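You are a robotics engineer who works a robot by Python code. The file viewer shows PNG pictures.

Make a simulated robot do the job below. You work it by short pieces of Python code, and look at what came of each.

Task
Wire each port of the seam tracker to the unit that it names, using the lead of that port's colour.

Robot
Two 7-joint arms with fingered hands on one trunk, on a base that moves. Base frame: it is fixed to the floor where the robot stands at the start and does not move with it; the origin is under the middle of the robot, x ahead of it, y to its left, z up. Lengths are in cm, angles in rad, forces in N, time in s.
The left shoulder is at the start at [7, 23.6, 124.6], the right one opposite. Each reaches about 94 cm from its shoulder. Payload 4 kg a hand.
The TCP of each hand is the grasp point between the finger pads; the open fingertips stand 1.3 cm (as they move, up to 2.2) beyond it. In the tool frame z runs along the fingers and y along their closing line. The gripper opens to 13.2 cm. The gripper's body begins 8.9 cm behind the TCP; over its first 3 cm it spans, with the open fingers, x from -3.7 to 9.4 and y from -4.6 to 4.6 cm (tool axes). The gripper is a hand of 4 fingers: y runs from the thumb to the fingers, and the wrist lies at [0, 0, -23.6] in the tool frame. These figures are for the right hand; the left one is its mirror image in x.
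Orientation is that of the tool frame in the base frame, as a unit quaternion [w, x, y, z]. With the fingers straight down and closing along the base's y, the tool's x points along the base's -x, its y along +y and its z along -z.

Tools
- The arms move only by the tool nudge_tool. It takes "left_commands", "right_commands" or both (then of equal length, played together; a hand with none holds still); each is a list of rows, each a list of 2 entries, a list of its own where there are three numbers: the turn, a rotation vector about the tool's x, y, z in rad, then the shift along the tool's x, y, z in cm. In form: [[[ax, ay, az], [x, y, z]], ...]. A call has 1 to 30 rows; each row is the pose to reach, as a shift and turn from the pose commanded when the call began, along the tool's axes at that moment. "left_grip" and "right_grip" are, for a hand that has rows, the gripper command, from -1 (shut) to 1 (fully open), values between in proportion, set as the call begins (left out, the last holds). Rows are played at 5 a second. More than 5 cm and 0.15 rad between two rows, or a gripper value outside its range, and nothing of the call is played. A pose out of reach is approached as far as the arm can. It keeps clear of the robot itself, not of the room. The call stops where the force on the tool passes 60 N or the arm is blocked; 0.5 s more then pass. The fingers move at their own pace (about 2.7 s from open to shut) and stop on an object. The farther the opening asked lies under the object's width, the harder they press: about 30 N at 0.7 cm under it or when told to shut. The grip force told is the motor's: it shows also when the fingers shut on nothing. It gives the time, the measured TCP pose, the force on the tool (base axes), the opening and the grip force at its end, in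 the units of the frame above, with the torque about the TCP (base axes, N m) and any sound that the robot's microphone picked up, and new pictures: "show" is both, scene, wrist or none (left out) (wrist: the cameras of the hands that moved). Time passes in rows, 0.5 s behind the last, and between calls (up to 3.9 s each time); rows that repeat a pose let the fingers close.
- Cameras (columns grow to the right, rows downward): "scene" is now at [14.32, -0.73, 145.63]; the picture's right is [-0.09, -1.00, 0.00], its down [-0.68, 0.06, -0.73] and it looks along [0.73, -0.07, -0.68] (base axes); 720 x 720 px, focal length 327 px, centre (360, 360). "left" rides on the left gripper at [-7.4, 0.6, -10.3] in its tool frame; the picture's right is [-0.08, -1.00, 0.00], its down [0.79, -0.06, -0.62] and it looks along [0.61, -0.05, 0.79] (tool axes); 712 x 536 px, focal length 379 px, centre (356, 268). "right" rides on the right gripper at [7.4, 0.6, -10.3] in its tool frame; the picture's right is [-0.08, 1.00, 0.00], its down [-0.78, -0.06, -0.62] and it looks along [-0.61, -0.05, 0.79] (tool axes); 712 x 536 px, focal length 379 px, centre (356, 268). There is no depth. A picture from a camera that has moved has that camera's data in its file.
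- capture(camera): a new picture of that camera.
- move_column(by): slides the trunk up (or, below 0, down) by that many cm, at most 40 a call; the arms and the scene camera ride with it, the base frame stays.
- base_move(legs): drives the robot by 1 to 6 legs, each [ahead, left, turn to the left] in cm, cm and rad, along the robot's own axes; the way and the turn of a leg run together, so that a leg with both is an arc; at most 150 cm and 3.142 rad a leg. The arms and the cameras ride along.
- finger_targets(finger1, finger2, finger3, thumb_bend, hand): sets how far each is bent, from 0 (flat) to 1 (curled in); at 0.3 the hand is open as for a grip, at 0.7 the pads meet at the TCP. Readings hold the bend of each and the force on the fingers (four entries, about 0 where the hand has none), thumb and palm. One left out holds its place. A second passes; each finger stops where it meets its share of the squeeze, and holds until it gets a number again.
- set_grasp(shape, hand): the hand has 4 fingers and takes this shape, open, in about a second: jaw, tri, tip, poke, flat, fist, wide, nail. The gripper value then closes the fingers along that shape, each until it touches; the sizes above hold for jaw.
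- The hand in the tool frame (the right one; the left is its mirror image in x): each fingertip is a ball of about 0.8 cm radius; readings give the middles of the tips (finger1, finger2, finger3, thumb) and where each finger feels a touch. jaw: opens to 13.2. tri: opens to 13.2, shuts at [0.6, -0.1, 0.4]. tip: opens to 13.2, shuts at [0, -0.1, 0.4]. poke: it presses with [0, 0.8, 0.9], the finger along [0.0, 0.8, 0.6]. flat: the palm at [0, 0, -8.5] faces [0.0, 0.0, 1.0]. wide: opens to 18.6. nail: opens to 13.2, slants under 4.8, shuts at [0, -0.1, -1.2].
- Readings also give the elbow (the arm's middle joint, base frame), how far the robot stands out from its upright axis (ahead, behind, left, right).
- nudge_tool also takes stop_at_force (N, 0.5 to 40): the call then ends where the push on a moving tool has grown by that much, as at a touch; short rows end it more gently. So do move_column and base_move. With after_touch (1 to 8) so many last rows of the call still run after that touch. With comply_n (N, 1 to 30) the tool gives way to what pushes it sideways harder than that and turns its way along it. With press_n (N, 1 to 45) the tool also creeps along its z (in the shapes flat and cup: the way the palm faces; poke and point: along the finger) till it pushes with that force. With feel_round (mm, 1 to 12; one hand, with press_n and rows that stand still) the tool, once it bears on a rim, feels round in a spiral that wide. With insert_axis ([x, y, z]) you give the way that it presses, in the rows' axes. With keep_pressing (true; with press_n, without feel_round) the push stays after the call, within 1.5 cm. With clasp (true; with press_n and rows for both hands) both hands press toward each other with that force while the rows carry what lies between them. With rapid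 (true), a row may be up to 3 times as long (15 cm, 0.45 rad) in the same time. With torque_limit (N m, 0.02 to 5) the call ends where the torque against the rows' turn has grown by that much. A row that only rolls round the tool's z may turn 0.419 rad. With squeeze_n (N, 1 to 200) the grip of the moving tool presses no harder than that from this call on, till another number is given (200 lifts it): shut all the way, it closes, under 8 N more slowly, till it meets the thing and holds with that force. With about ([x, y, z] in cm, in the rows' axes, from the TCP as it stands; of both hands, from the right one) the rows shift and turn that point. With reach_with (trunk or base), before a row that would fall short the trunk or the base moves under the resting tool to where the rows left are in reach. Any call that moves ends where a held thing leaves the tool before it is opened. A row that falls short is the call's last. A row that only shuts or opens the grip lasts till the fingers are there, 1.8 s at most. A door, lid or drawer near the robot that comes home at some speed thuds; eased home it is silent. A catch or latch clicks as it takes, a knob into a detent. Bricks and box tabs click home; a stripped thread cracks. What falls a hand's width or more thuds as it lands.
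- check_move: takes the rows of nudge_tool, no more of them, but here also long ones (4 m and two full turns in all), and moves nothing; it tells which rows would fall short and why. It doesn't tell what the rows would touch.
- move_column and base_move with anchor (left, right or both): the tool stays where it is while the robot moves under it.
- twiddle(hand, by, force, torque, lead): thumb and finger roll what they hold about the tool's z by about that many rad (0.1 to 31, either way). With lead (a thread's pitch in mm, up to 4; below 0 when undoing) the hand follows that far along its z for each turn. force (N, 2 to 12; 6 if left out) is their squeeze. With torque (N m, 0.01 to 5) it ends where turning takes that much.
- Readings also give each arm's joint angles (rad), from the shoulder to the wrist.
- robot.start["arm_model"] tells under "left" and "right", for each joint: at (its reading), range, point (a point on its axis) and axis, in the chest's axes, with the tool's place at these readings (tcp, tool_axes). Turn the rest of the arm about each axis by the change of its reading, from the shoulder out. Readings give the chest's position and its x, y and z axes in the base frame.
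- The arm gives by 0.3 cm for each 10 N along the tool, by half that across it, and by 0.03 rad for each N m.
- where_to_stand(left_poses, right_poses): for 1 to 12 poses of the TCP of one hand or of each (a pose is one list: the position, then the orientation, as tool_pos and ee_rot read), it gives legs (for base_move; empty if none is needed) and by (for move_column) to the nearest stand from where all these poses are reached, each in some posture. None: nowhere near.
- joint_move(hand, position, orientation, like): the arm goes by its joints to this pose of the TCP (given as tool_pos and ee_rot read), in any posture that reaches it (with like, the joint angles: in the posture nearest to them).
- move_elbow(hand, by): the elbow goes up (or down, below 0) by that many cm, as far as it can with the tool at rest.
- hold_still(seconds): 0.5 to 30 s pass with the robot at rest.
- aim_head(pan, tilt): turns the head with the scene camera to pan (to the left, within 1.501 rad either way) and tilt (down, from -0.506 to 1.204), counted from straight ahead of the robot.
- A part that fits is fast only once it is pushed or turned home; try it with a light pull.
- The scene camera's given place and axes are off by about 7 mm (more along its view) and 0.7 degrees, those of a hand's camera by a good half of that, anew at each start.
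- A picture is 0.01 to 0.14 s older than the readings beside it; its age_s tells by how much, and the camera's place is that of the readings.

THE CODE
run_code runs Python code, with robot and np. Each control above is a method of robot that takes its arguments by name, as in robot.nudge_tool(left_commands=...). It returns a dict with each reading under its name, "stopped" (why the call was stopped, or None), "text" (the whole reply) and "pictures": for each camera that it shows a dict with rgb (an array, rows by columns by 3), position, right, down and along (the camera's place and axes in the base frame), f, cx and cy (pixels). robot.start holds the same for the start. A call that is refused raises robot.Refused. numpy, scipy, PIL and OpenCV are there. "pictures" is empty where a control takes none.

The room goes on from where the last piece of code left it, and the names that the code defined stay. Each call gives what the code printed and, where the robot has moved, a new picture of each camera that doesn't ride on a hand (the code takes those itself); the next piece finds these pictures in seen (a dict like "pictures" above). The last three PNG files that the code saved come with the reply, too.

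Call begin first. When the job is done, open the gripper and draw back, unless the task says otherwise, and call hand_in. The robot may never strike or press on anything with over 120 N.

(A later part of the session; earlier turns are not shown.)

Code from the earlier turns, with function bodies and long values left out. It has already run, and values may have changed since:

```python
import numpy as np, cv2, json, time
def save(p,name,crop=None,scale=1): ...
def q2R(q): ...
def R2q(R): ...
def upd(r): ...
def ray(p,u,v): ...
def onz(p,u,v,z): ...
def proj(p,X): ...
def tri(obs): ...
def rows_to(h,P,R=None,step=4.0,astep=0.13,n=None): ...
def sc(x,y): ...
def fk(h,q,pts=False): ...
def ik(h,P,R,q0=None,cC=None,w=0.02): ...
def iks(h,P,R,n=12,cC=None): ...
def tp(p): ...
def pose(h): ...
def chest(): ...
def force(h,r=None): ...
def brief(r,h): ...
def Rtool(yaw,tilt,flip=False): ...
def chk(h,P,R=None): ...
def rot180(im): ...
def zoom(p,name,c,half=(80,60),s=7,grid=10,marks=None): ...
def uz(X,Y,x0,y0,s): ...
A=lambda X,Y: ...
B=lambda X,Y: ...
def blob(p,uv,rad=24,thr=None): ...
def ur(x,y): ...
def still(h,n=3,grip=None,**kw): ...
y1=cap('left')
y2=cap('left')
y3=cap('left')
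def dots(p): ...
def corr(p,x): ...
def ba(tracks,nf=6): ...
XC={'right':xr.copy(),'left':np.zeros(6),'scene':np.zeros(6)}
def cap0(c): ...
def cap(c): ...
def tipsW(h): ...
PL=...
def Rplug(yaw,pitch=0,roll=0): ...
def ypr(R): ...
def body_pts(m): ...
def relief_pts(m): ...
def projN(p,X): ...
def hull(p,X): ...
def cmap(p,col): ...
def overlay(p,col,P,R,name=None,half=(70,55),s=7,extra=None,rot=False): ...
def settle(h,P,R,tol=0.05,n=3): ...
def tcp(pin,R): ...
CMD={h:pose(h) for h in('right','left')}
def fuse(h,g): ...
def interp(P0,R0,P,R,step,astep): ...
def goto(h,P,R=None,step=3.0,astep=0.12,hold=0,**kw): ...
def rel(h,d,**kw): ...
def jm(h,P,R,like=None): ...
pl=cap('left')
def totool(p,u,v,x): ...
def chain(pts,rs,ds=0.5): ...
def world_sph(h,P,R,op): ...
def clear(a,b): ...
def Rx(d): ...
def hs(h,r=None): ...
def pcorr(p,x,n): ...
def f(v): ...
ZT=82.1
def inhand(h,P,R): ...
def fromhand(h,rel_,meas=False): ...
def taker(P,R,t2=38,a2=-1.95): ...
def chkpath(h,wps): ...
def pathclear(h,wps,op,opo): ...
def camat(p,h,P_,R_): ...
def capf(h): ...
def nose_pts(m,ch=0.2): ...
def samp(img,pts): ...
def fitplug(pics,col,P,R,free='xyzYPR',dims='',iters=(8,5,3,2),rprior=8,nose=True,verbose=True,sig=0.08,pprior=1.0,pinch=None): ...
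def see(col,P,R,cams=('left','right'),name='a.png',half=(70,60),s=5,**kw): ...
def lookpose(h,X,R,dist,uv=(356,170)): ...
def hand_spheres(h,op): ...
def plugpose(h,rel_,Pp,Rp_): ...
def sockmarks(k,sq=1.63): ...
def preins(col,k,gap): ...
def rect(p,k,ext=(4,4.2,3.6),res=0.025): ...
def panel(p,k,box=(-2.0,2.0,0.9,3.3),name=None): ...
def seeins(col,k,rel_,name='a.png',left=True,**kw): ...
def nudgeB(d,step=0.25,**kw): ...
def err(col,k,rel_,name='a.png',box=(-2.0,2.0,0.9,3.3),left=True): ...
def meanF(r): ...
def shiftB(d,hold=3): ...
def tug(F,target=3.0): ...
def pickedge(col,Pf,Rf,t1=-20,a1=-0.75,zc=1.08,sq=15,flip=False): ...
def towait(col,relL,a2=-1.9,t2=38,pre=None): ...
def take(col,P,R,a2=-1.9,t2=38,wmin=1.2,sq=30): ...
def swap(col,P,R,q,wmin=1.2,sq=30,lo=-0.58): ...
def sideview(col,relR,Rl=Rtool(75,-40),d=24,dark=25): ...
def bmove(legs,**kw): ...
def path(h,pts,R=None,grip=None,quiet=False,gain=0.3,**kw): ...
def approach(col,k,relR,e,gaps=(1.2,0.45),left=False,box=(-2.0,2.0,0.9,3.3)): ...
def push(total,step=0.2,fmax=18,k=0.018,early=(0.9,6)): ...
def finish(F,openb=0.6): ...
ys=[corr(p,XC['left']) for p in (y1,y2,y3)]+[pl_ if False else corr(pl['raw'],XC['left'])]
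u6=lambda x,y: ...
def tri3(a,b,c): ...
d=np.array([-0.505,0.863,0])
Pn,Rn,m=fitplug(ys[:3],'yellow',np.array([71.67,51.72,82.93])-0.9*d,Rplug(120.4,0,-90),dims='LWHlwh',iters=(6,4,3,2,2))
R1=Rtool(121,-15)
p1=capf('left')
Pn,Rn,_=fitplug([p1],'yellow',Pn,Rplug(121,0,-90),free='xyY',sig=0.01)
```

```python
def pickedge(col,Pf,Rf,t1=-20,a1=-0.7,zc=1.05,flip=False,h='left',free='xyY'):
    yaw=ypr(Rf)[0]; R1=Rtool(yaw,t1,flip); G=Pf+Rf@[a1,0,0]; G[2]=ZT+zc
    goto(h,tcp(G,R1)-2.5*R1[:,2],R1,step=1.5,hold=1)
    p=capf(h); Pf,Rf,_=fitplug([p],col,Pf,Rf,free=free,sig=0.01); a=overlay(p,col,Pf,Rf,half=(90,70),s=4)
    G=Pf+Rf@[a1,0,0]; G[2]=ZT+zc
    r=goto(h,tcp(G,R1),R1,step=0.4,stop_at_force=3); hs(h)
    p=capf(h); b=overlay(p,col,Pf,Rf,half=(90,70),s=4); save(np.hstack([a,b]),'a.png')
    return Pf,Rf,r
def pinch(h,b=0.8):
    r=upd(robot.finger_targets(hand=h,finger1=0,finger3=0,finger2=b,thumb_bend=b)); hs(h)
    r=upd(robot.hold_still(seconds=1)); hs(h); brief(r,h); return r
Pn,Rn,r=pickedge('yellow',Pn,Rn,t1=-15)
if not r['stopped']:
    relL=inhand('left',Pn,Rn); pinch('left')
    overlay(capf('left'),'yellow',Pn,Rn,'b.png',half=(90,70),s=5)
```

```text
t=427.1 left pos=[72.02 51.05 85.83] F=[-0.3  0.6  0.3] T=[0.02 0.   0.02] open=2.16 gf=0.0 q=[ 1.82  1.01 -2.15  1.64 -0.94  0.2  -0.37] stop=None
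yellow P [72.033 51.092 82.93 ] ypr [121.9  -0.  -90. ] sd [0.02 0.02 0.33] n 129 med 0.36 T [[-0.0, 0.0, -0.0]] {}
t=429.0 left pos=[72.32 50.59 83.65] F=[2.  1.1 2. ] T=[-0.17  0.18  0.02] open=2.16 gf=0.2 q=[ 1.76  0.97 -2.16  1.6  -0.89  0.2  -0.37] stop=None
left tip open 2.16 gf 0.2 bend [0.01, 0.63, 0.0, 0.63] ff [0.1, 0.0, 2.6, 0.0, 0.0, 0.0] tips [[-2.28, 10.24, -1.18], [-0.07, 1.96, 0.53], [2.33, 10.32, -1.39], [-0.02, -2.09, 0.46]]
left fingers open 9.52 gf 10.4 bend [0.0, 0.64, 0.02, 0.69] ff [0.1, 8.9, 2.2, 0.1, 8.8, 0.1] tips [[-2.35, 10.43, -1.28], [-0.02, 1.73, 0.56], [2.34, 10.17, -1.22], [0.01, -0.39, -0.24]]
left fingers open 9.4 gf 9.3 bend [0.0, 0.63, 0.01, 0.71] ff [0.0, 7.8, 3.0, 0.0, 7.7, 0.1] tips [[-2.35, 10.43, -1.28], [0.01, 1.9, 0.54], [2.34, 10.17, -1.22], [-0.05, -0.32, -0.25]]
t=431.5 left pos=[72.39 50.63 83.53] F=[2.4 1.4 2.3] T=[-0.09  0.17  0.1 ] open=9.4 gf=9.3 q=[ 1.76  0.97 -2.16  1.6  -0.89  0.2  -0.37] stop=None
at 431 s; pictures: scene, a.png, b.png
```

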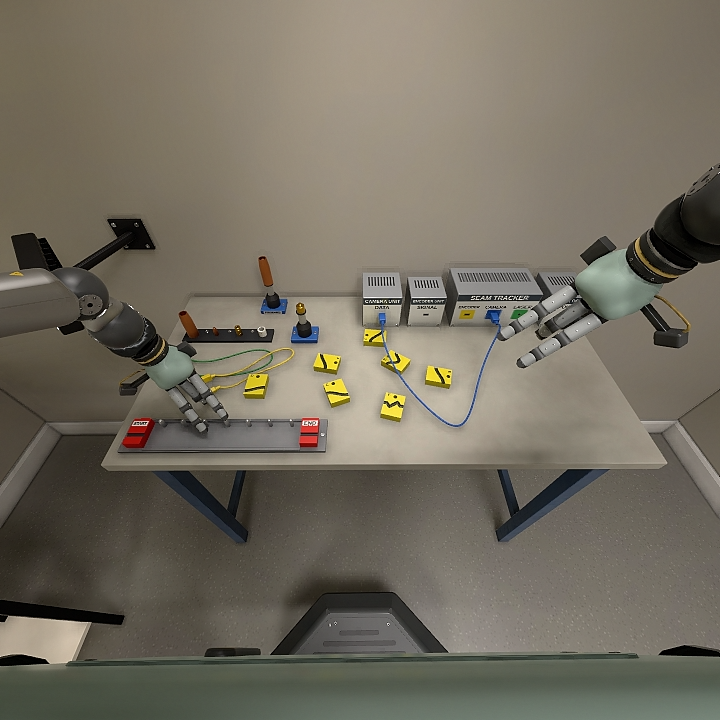

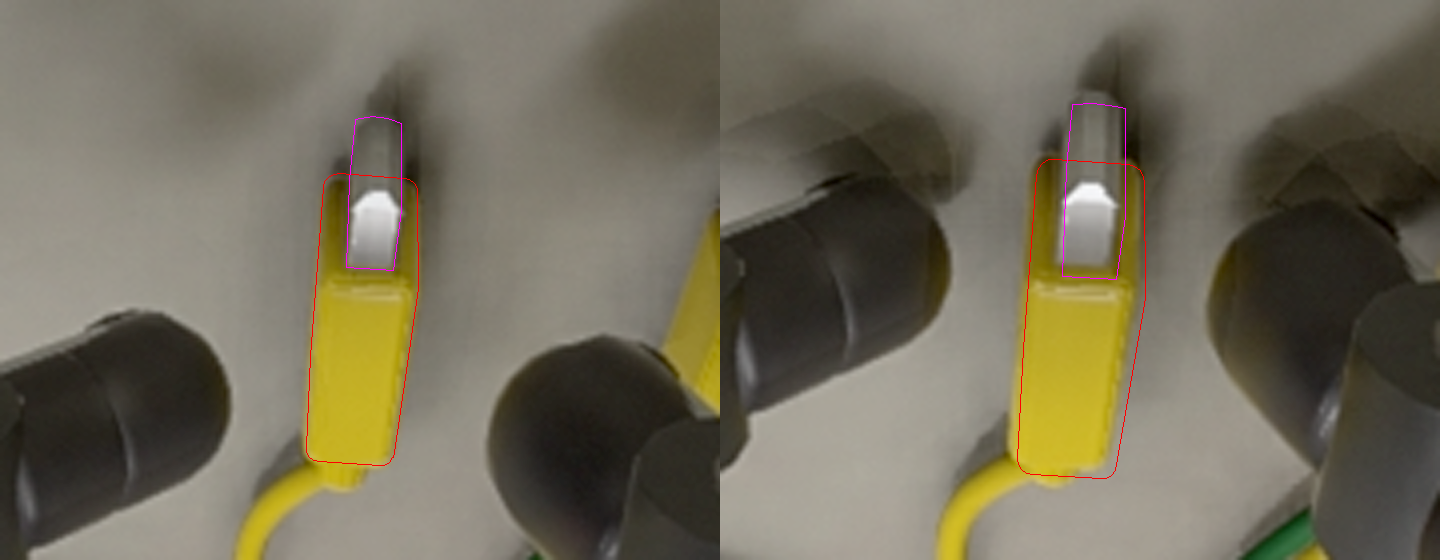

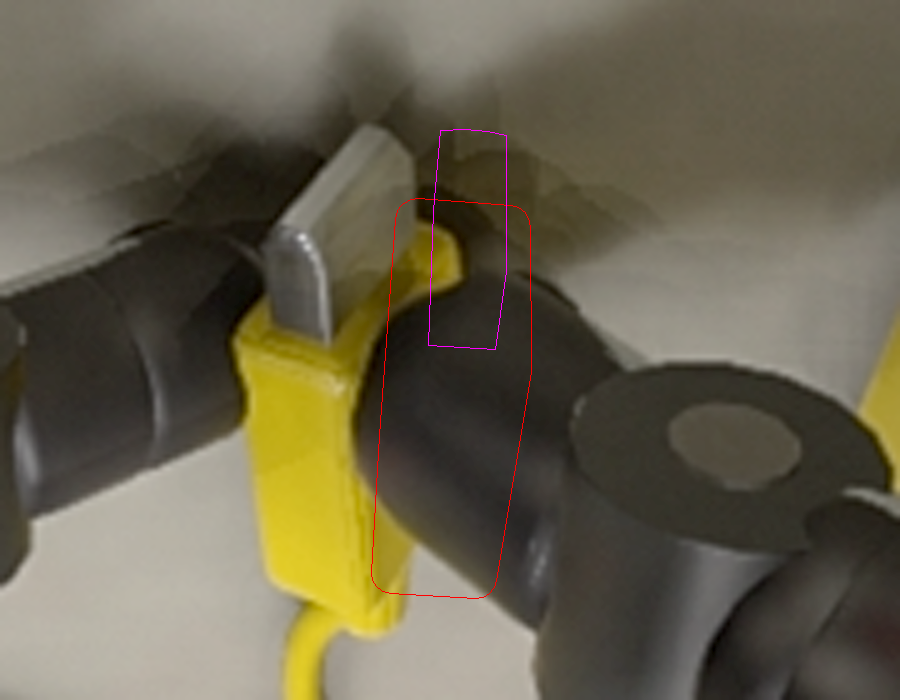

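```python
r=still('left',8,-0.92,squeeze_n=15); hs('left'); brief(r,'left')
overlay(capf('left'),'yellow',Pn,Rn,'b.png',half=(90,70),s=5)
```

```text
left tip open 1.13 gf 15.1 bend [0.1, 0.65, 0.07, 0.7] ff [3.8, 11.0, 5.5, 0.1, 11.0, 0.0] tips [[-2.28, 9.43, -0.36], [-0.03, 1.55, 0.51], [2.33, 9.61, -0.68], [-0.07, -0.54, 0.08]]
t=433.4 left pos=[72.02 50.58 83.83] F=[-4.7 -0.6  5.8] T=[-0.39  0.48 -0.25] open=1.13 gf=15.1 q=[ 1.76  0.97 -2.16  1.59 -0.89  0.22 -0.38] stop=None
at 433 s; pictures: scene, b.png
```

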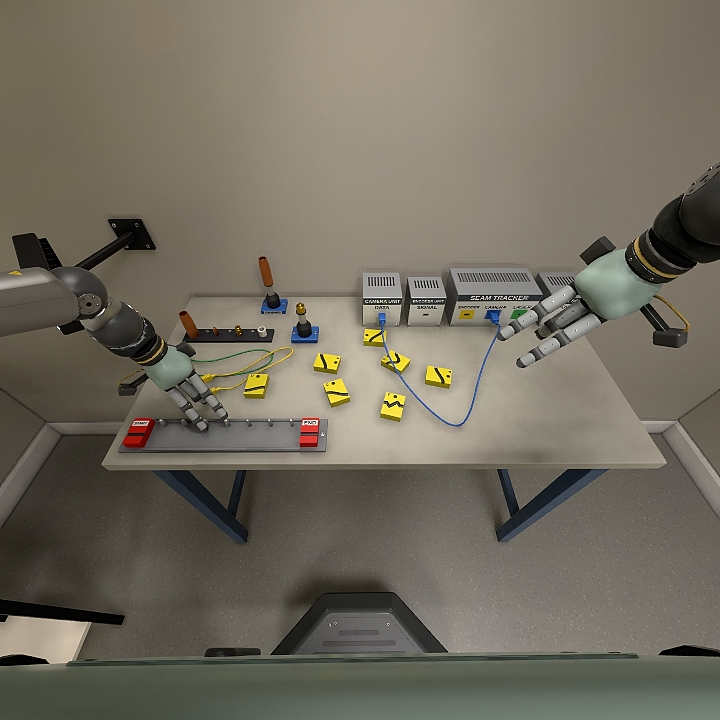

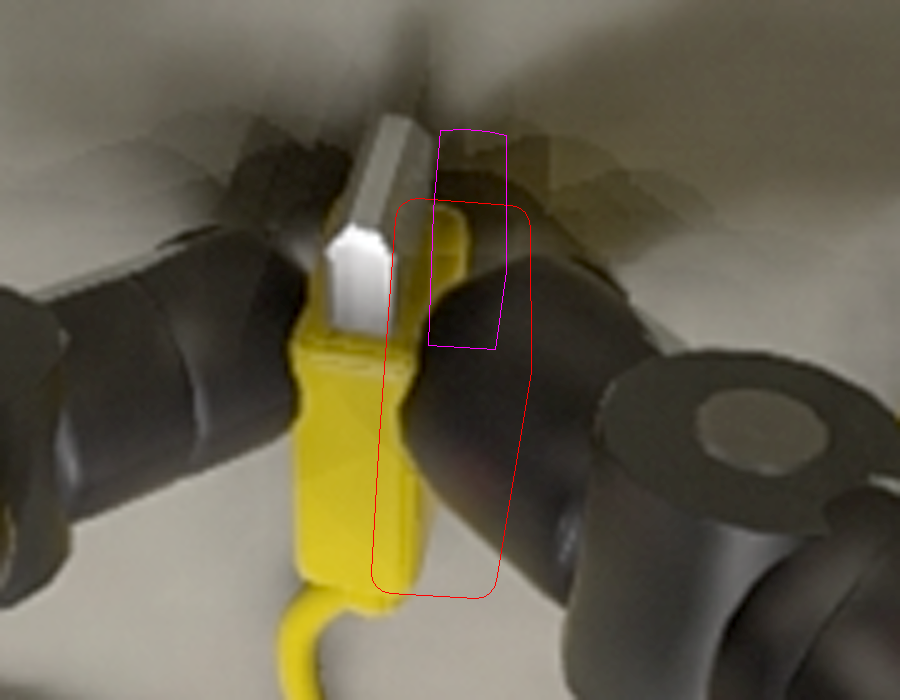

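```python
rel('left',[0,0,3],step=0.5,hold=4); hs('left')
p=capf('left'); P,R=fromhand('left',relL)
P0_=P+CMD['left'][1]@[0,0.55,0]; e_=ypr(R)
best=None
for rl in (-10,10):
    P,R,_=fitplug([p],'yellow',P0_,Rplug(e_[0],0,e_[2]+rl),sig=0.01,rprior=6,pprior=0.3)
    overlay(p,'yellow',P,R,f'b{rl}.png',half=(90,70),s=4)
```

```text
t=435.5 left pos=[72.34 50.63 86.6 ] F=[0.8 0.  0.7] T=[-0.03  0.03  0.04] open=1.12 gf=15.4 q=[ 1.82  1.   -2.14  1.64 -0.95  0.21 -0.36] stop=None
left tip open 1.12 gf 15.4 bend [0.14, 0.65, 0.25, 0.7] ff [0.1, 10.9, 0.0, 0.0, 10.9, 0.0] tips [[-2.29, 8.87, -0.12], [0.0, 1.69, 0.56], [2.32, 7.89, 0.35], [-0.03, -0.5, -0.01]]
yellow P [71.635 50.599 85.749] ypr [ 125.9   -2.4 -106.4] sd [0.06 0.11 0.13 0.45 2.04 1.27] n 88 med 0.22 T [[0.0, -0.0, -0.0]] {}
yellow P [71.587 50.846 85.976] ypr [118.1  -3.7 -83.6] sd [0.08 0.12 0.14 0.47 1.66 1.54] n 53 med 0.48 T [[0.0, 0.0, 0.0]] {}
at 436 s; pictures: scene, b-10.png, b10.png
```

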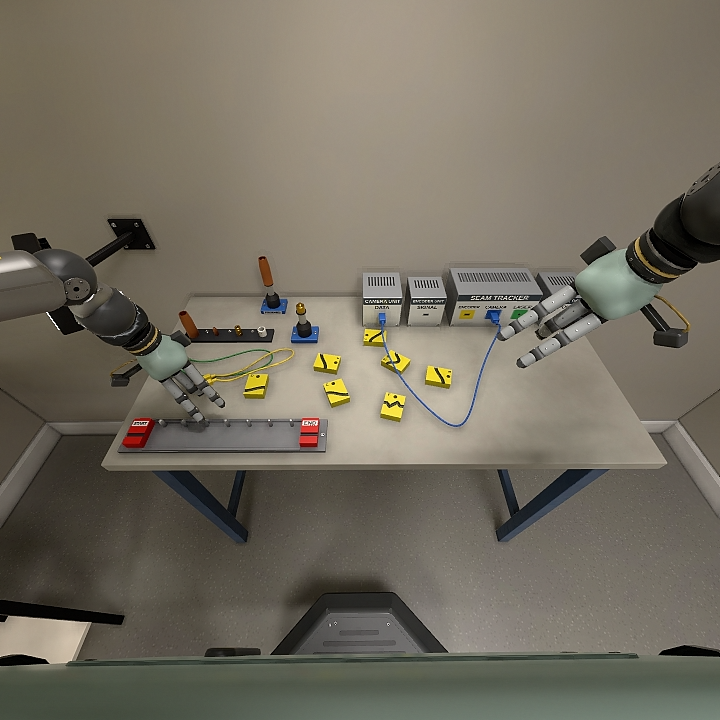

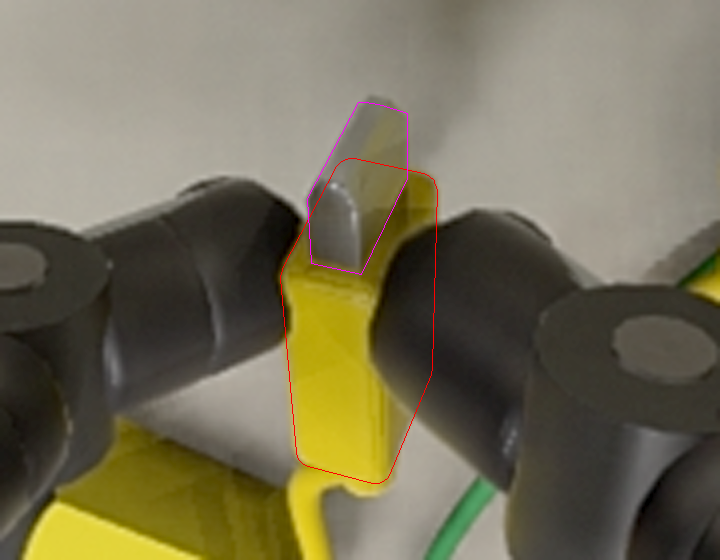

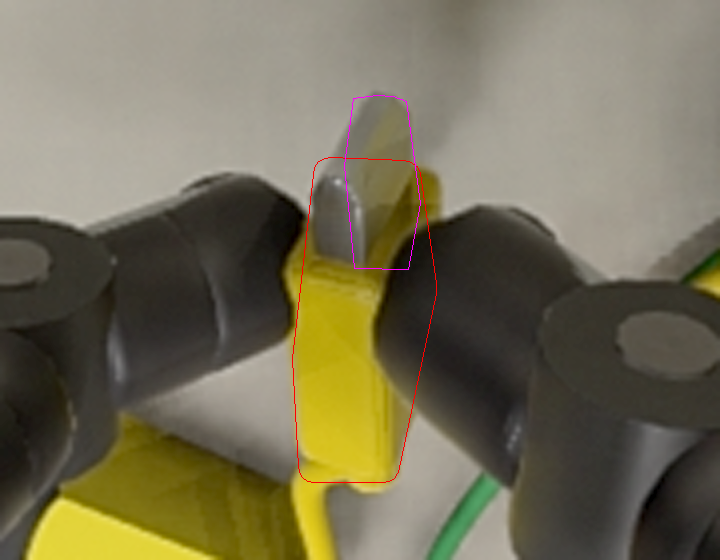

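```python
P,R,_=fitplug([p],'yellow',P0_,Rplug(e_[0],0,e_[2]-10),sig=0.01,rprior=6,pprior=0.3)
relL=inhand('left',P,R)
Pd=np.array([71.7,50.9,82.93]); Rd=Rplug(135,0,-90)
T,Rh=plugpose('left',relL,Pd+[0,0,1.5],Rd); goto('left',T,Rh,step=0.5,astep=0.05)
T,Rh=plugpose('left',relL,Pd-[0,0,0.3],Rd); r=goto('left',T,Rh,step=0.12,stop_at_force=2); hs('left'); print(tipsW('left'))
print(fromhand('left',relL)[0])
overlay(capf('left'),'yellow',*fromhand('left',relL),'b.png',half=(90,70),s=4)
```

```text
yellow P [71.635 50.599 85.749] ypr [ 125.9   -2.4 -106.4] sd [0.06 0.11 0.13 0.45 2.04 1.27] n 88 med 0.22 T [[0.0, -0.0, -0.0]] {}
t=437.7 left pos=[72.51 50.96 85.12] F=[0.4 0.7 0.5] T=[ 0.04 -0.02  0.02] open=1.15 gf=15.2 q=[ 1.72  0.87 -2.13  1.31 -1.02  0.55 -0.32] stop=None
t=441.9 left pos=[72.63 51.1  83.4 ] F=[ 0.5 -0.1  0.2] T=[-0.    0.06 -0.01] open=1.15 gf=14.6 q=[ 1.68  0.86 -2.13  1.29 -1.    0.55 -0.33] stop=stopped in row 16 (left hand): the force on the tool changed by as much as was asked; the commanded pose now lies on the row's line, as far along as the tool got
left tip open 1.15 gf 14.6 bend [0.14, 0.65, 0.25, 0.7] ff [0.6, 11.1, 0.0, 0.0, 11.2, 0.0] tips [[-2.33, 8.81, -0.2], [0.0, 1.69, 0.56], [2.32, 7.89, 0.35], [0.02, -0.38, -0.04]]
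[[64.625 47.293 85.546]
 [71.363 49.843 83.356]
 [68.44  44.441 85.833]
 [72.918 51.335 83.334]]
[71.786 50.885 82.756]
at 442 s; pictures: scene, b.png
```

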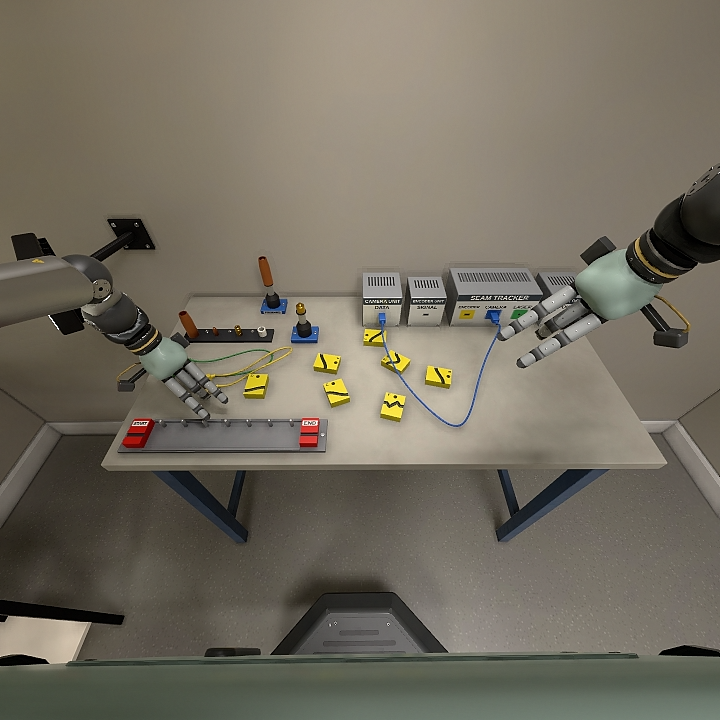

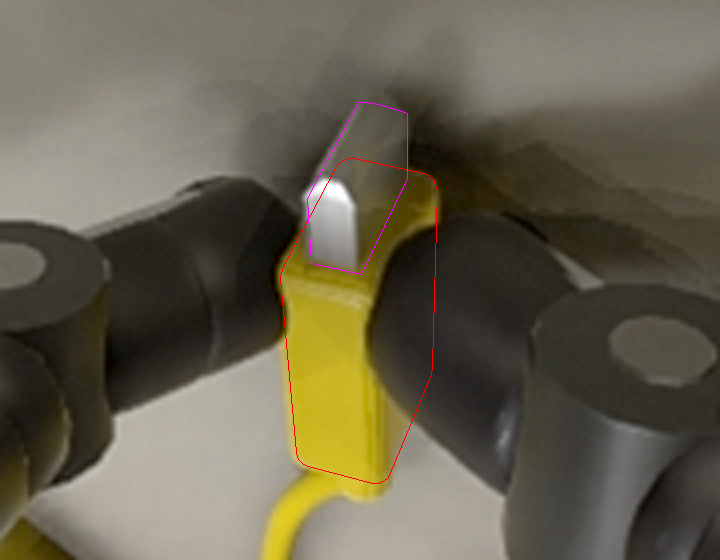

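```python
rel('left',[0,0,4],step=0.8)
Rl0=Rplug(125,0,-90)@relL[1].T
goto('left',[73,49,103],Rl0,step=1.2,astep=0.05); hs('left')
q=cap('scene'); zoom(q,'a.png',(230,330),(130,110),4,grid=0)
save(capf('left'),'b.png',scale=1.3)
```

```text
t=443.4 left pos=[72.56 51.07 87.25] F=[-0.3  0.8  0.5] T=[-0.04  0.03  0.01] open=1.15 gf=15.0 q=[ 1.76  0.89 -2.11  1.33 -1.08  0.56 -0.33] stop=None
t=446.7 left pos=[ 72.95  49.18 103.07] F=[-1.1 -0.4  0.1] T=[0.01 0.02 0.02] open=1.15 gf=15.3 q=[ 2.09  0.76 -2.23  1.29 -1.34  0.81 -0.51] stop=None
left tip open 1.15 gf 15.3 bend [0.14, 0.65, 0.25, 0.7] ff [0.0, 11.0, 0.1, 0.1, 11.0, 0.1] tips [[-2.28, 8.8, -0.1], [0.0, 1.69, 0.56], [2.32, 7.89, 0.35], [0.02, -0.38, -0.04]]
zoom a.png x0,y0,s 100 220 4
at 448 s; pictures: scene, a.png, b.png
```

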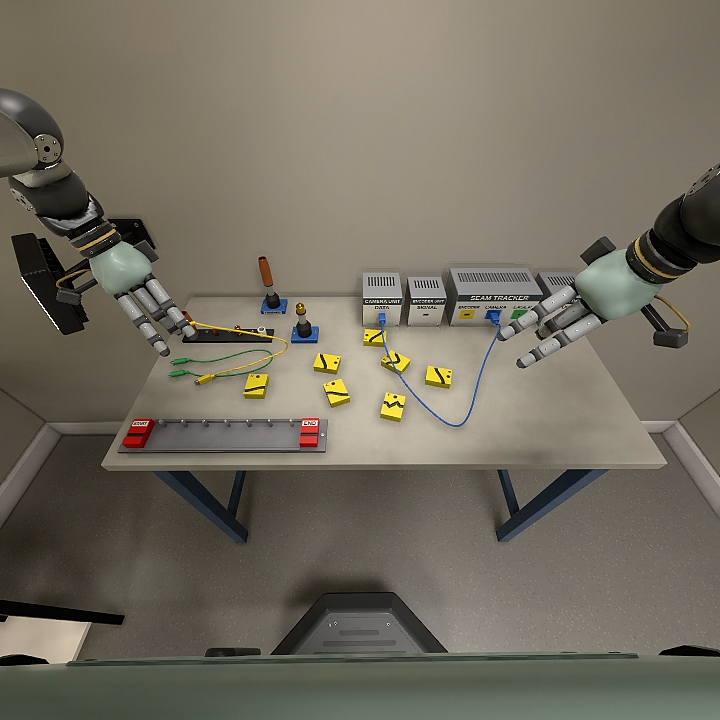

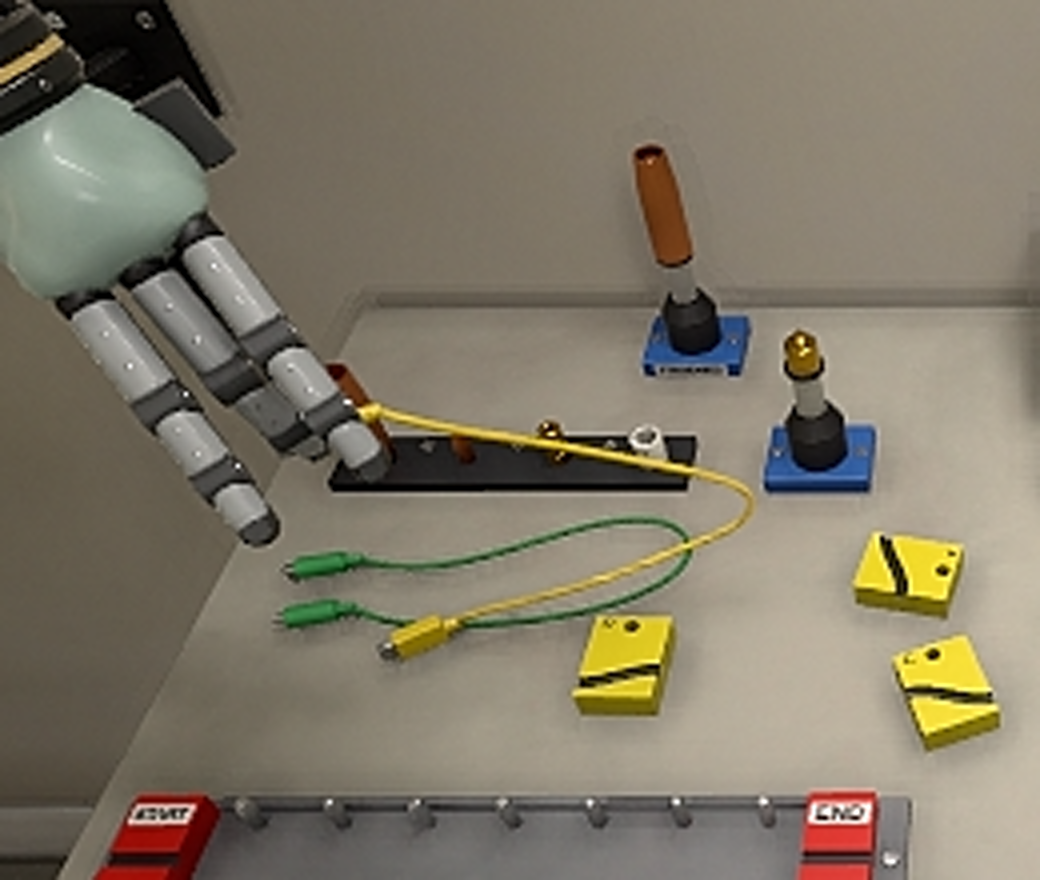

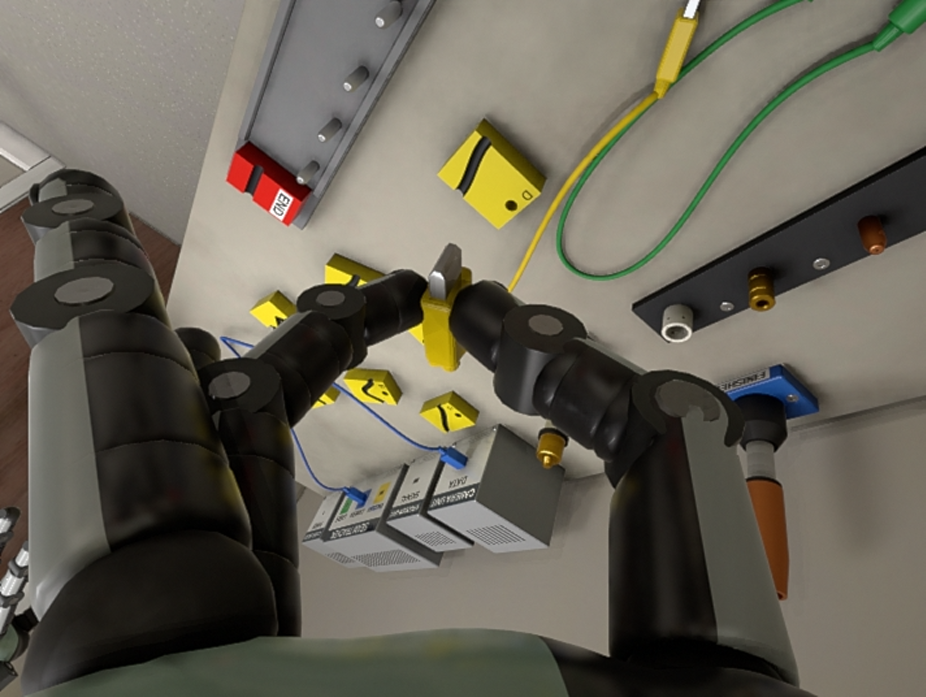

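```python
def col(by,**kw):
    r=upd(robot.move_column(by=by,**kw))
    for h in('right','left'): CMD[h]=pose(h); brief(r,h)
    print(r['trunk travel left (down, up)']); return r
r=col(20,stop_at_force=8); hs('left')
q=cap('scene'); zoom(q,'a.png',(250,360),(130,130),3.5,grid=0)
save(capf('left'),'b.png',scale=1.3)
```

```text
t=461.4 right pos=[ 65.96 -13.98 127.97] F=[-0.6  0.8  0. ] T=[-0.01  0.02 -0.02] open=2.79 gf=0.0 q=[ 2.3   1.17 -1.98  2.09 -1.34  0.24  0.41] stop=None
t=461.4 left pos=[ 73.01  49.29 123.13] F=[-0.9 -0.6 -0.1] T=[ 0.   -0.02  0.01] open=1.16 gf=14.9 q=[ 2.1   0.75 -2.24  1.29 -1.33  0.82 -0.51] stop=None
[-91.4, 2.6]
left tip open 1.16 gf 14.9 bend [0.14, 0.65, 0.25, 0.7] ff [0.0, 11.0, 0.1, 0.1, 11.0, 0.1] tips [[-2.28, 8.8, -0.1], [0.0, 1.69, 0.56], [2.32, 7.89, 0.35], [0.02, -0.38, -0.04]]
zoom a.png x0,y0,s 120 230 3.5
at 462 s; pictures: scene, a.png, b.png
```

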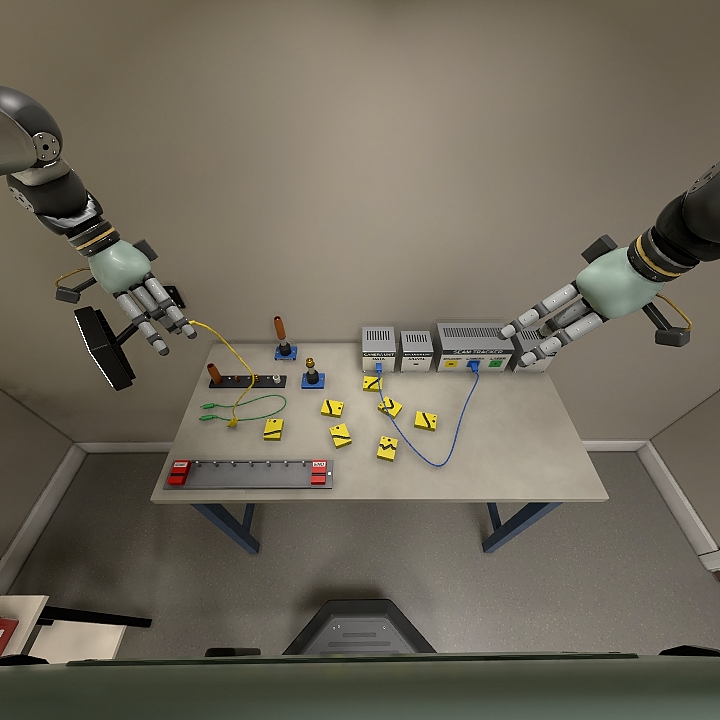

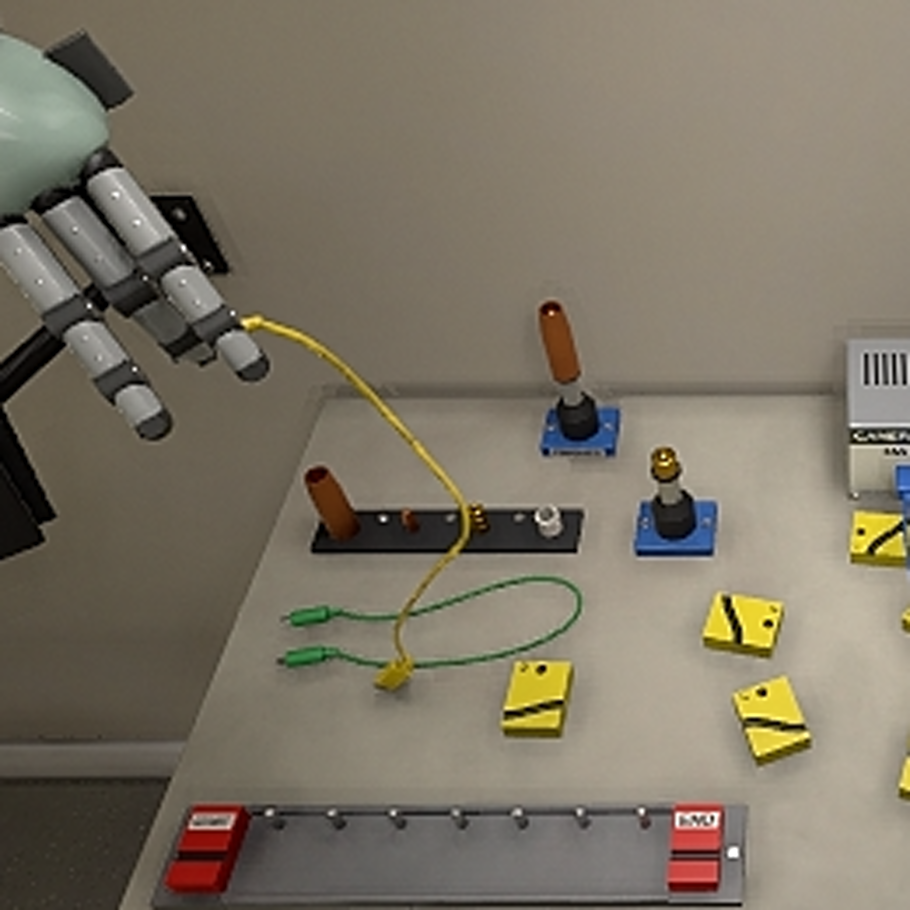

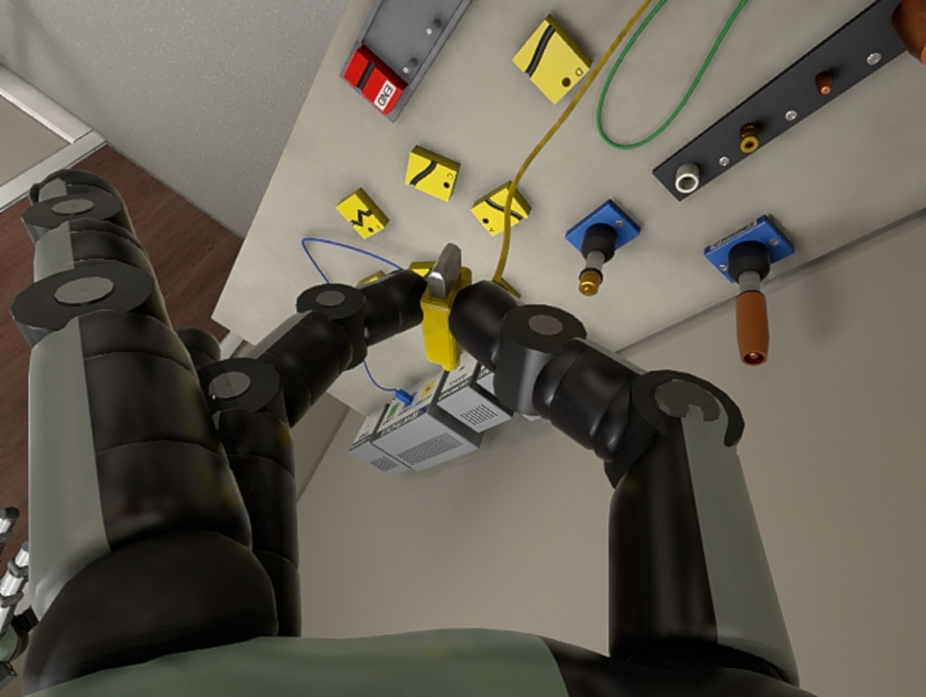

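```python
chkpath('left',[([72,48,135],CMD['left'][1])])
goto('left',[72,48,135],step=0.6); 
r=upd(robot.hold_still(seconds=2)); hs('left')
q1=cap('scene'); zoom(q1,'a.png',(250,340),(130,150),3.2,grid=0)
```

```text
2 every row is in reach
t=466.3 left pos=[ 72.1   47.8  134.92] F=[-0.4  0.5  0.5] T=[-0.01 -0.03  0.  ] open=1.16 gf=15.3 q=[ 2.39  0.59 -2.49  1.26 -1.37  1.11 -0.54] stop=None
left tip open 1.16 gf 15.2 bend [0.14, 0.64, 0.25, 0.7] ff [0.1, 11.1, 0.0, 0.1, 11.1, 0.1] tips [[-2.28, 8.8, -0.1], [0.0, 1.69, 0.56], [2.32, 7.89, 0.35], [0.02, -0.38, -0.04]]
zoom a.png x0,y0,s 120 190 3.2
at 469 s; pictures: scene, a.png
```

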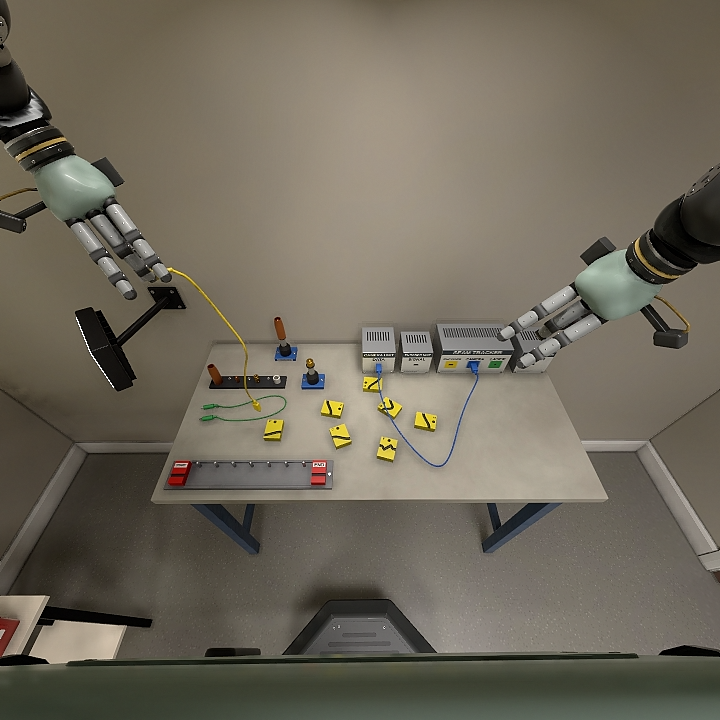

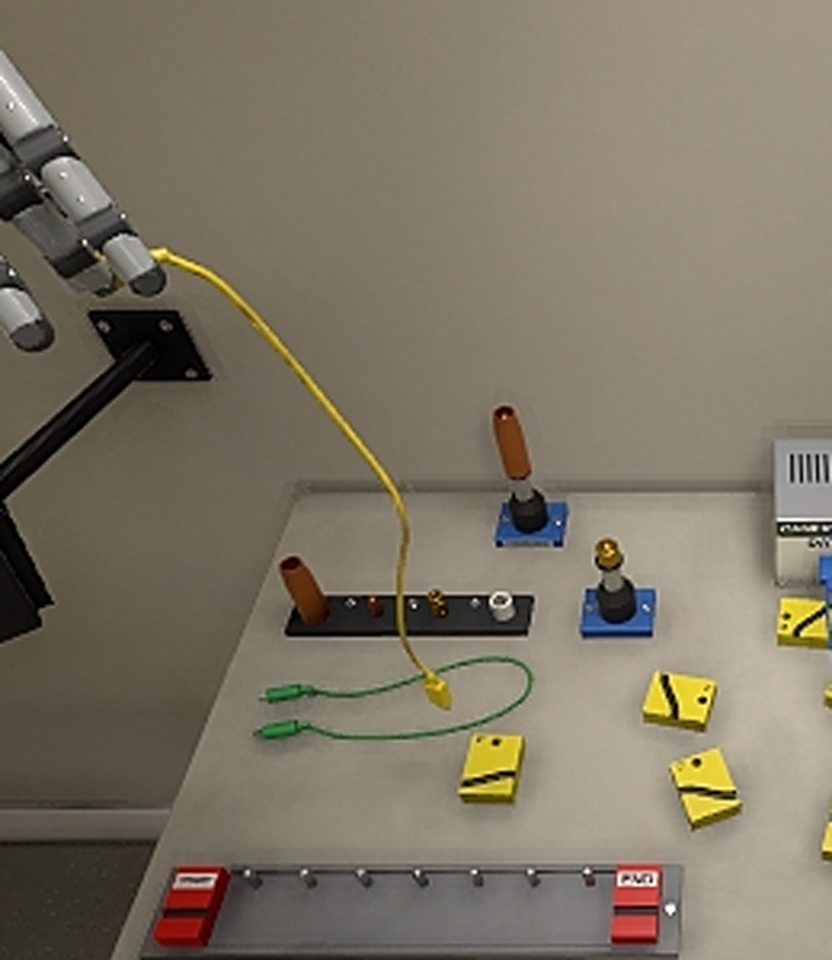

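```python
print('right wall corner',onz(q1,648,449,0),onz(q1,720,575,0),'table leg',onz(q1,487,552,0))
RlH=Rplug(90,0,-90)@relL[1].T
chkpath('left',[([68,20,135],RlH)])
goto('left',[68,20,135],RlH,step=1.0,astep=0.05)
r=upd(robot.hold_still(seconds=1)); hs('left'); print(r['stands out'])
```

```text
right wall corner [ 107.52  -137.838    0.   ] [  50.568 -135.062    0.   ] table leg [ 59.455 -39.031   0.   ]
4 every row is in reach
t=475.1 left pos=[ 67.82  19.85 134.94] F=[-0.1  0.1 -0.1] T=[ 0.01 -0.01 -0.03] open=1.15 gf=15.2 q=[ 2.28  0.16 -2.15  1.31 -1.25  1.15 -0.5 ] stop=None
left tip open 1.15 gf 14.9 bend [0.14, 0.64, 0.25, 0.7] ff [0.0, 11.1, 0.0, 0.0, 11.1, 0.0] tips [[-2.28, 8.8, -0.1], [-0.04, 1.76, 0.59], [2.32, 7.89, 0.35], [0.02, -0.38, -0.04]]
[65.9, 28.8, 34.5, 62.4]
at 476 s; pictures: scene
```

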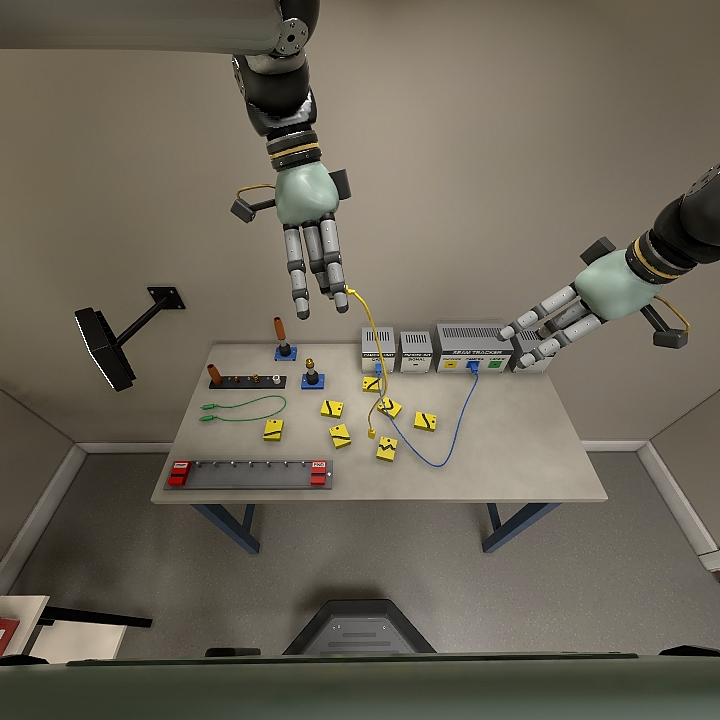

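```python
r=bmove([[0,-30,0]],stop_at_force=10)
chkpath('left',[([69,-21,132],RlH)]); pathclear('left',[([69,-21,132],RlH)],1.0,2.8)
q2=cap('scene')
```

```text
t=485.0 right pos=[ 65.9  -44.17 127.98] F=[-0.   0.2 -0.3] T=[ 0.02 -0.04 -0.01] open=2.79 gf=0.1 q=[ 2.3   1.17 -1.98  2.09 -1.34  0.24  0.42] stop=None
t=485.0 left pos=[ 67.72 -10.15 134.92] F=[ 0.8  0.1 -0.7] T=[0.   0.   0.01] open=1.15 gf=15.2 q=[ 2.28  0.16 -2.15  1.31 -1.25  1.15 -0.5 ] stop=None
base [ 14.836 -13.553] -0.178
2 every row is in reach
clearance, lowest z [(10.85, 130.3)]
at 486 s; pictures: scene
```

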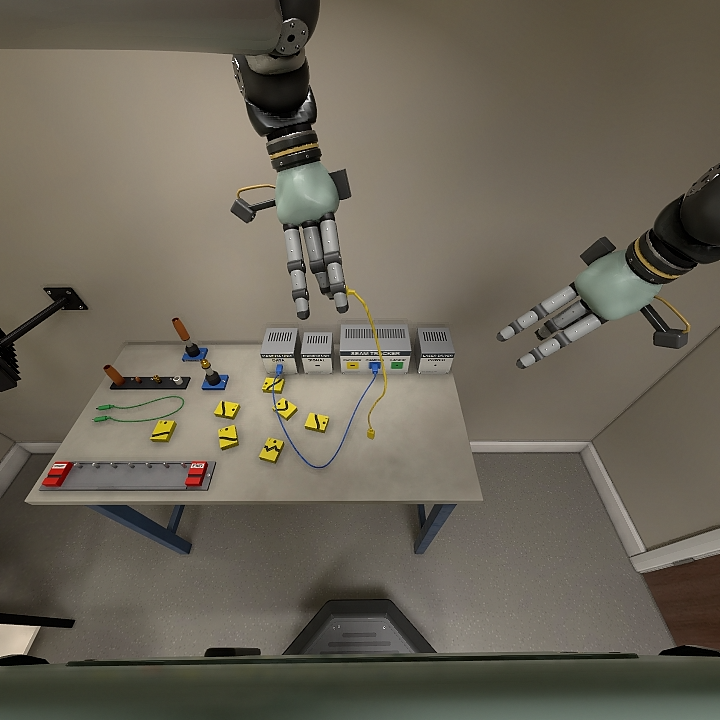

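```python
goto('right',[60,-56,125],step=2)
goto('left',[70,-19,129],RlH,step=0.7)
r=upd(robot.hold_still(seconds=2))
goto('left',[70,-19,124],RlH,step=0.5)
q=cap('scene'); zoom(q,'a.png',(410,400),(90,100),4.5,grid=0)
goto('left',[70,-26,119],RlH,step=0.5)
q=cap('scene'); zoom(q,'b.png',(410,400),(90,100),4.5,grid=0)
```

```text
t=489.4 right pos=[ 60.17 -55.52 125.22] F=[-0.2  0.5 -0.3] T=[0.03 0.02 0.01] open=2.79 gf=0.1 q=[ 2.82  1.51 -2.47  2.09 -1.48  0.21  0.07] stop=None
  >> right hand out of reach, approached as far as the arm can: row 7 (row 7: joint 3, 5 at its end (1 is at the shoulder); short by 0.6 cm and 0.0 rad)
t=493.8 left pos=[ 69.95 -19.11 129.01] F=[ 0.4  0.4 -1.4] T=[0.04 0.02 0.  ] open=1.15 gf=15.2 q=[ 2.12 -0.06 -2.14  1.09 -1.17  1.12 -0.41] stop=None
t=498.6 left pos=[ 70.11 -18.99 124.06] F=[ 0.1  0.3 -0.2] T=[-0.01  0.04  0.01] open=1.15 gf=15.1 q=[ 2.02 -0.03 -2.11  1.13 -1.13  1.   -0.38] stop=None
zoom a.png x0,y0,s 320 300 4.5
t=503.9 left pos=[ 70.07 -26.06 119.11] F=[0.2 0.5 0.2] T=[0.01 0.01 0.  ] open=1.15 gf=14.8 q=[ 1.91 -0.22 -2.14  0.93 -1.07  1.   -0.33] stop=None
zoom b.png x0,y0,s 320 300 4.5
at 504 s; pictures: scene, a.png, b.png
```

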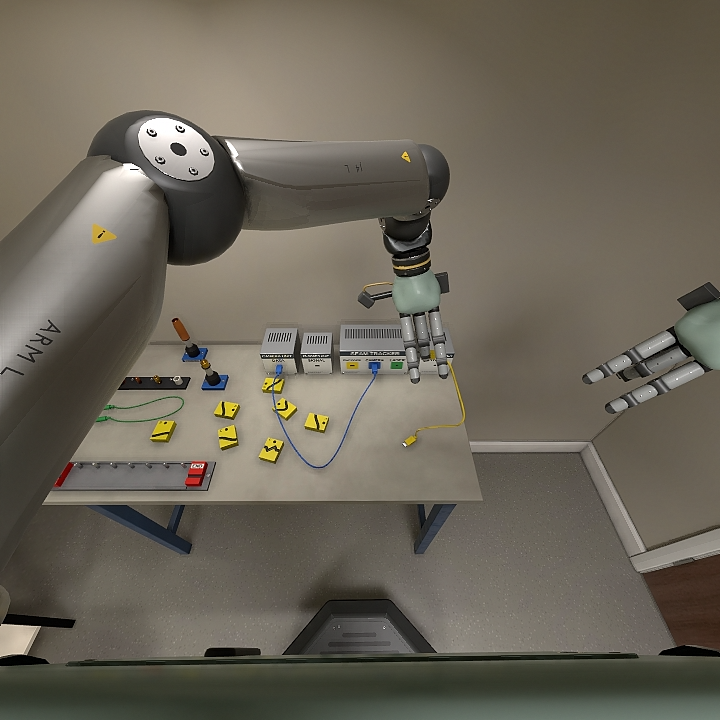

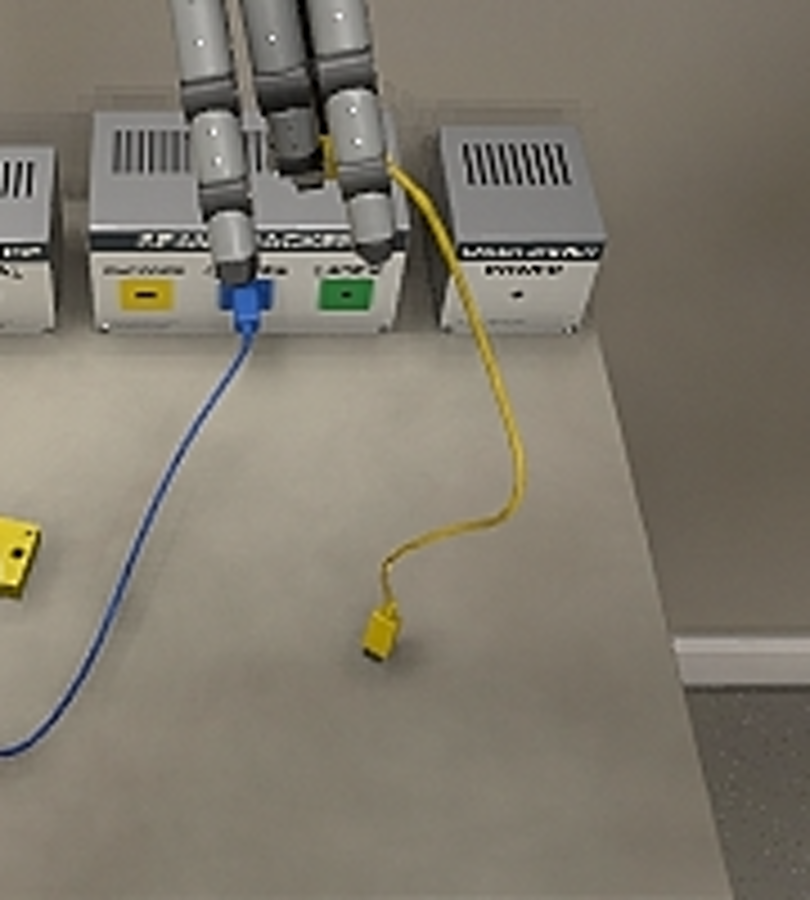

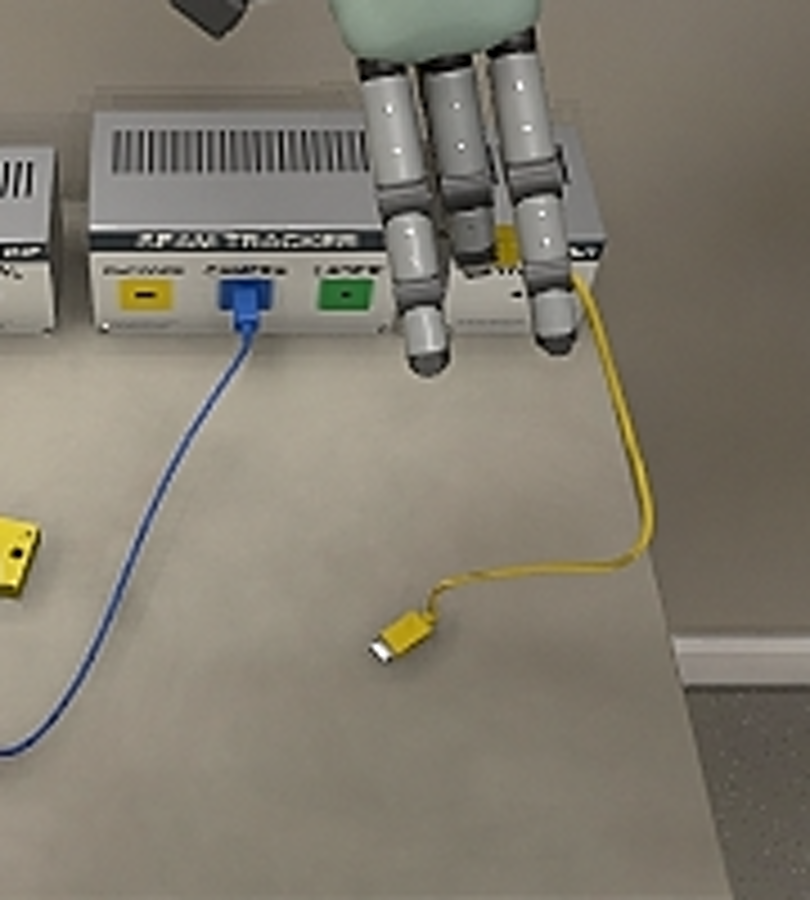

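```python
goto('left',[72,-23,120],RlH,step=0.8)
goto('right',[62,-46,126],step=2)
r=col(-19,stop_at_force=8)
goto('left',[75,-18,103],RlH,step=0.8,hold=2); hs('left')
q=cap('scene'); zoom(q,'a.png',(420,370),(110,100),4.5,grid=0)
```

```text
t=505.8 left pos=[ 72.07 -22.89 120.13] F=[-0.3 -0.2  0.4] T=[-0.01  0.06  0.01] open=1.15 gf=14.6 q=[ 1.93 -0.2  -2.21  0.9  -1.06  1.08 -0.38] stop=None
t=508.3 right pos=[ 62.29 -45.41 125.99] F=[-0.4  0.5  0.3] T=[ 0.02  0.   -0.02] open=2.79 gf=0.1 q=[ 2.52  1.26 -2.25  2.22 -1.28  0.22  0.43] stop=None
t=520.8 right pos=[ 62.25 -45.44 106.92] F=[ 0.2  1.  -0.5] T=[ 0.01 -0.04 -0.02] open=2.79 gf=0.1 q=[ 2.52  1.26 -2.24  2.22 -1.28  0.23  0.43] stop=None
t=520.8 left pos=[ 71.9  -22.89 101.01] F=[ 0.8 -0.3  0.1] T=[ 0.01  0.03 -0.01] open=1.15 gf=14.7 q=[ 1.93 -0.2  -2.22  0.9  -1.06  1.08 -0.38] stop=None
[-72.4, 21.6]
t=523.1 left pos=[ 75.04 -18.08 102.96] F=[0.1 0.2 0. ] T=[ 0.03  0.02 -0.01] open=1.15 gf=15.0 q=[ 1.97 -0.18 -2.37  0.84 -1.02  1.23 -0.46] stop=None
left tip open 1.15 gf 15.0 bend [0.14, 0.64, 0.25, 0.71] ff [0.0, 11.2, 0.0, 0.1, 11.3, 0.0] tips [[-2.28, 8.8, -0.1], [-0.04, 1.76, 0.59], [2.32, 7.89, 0.35], [0.02, -0.38, -0.04]]
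zoom a.png x0,y0,s 310 270 4.5
at 524 s; pictures: scene, a.png
```

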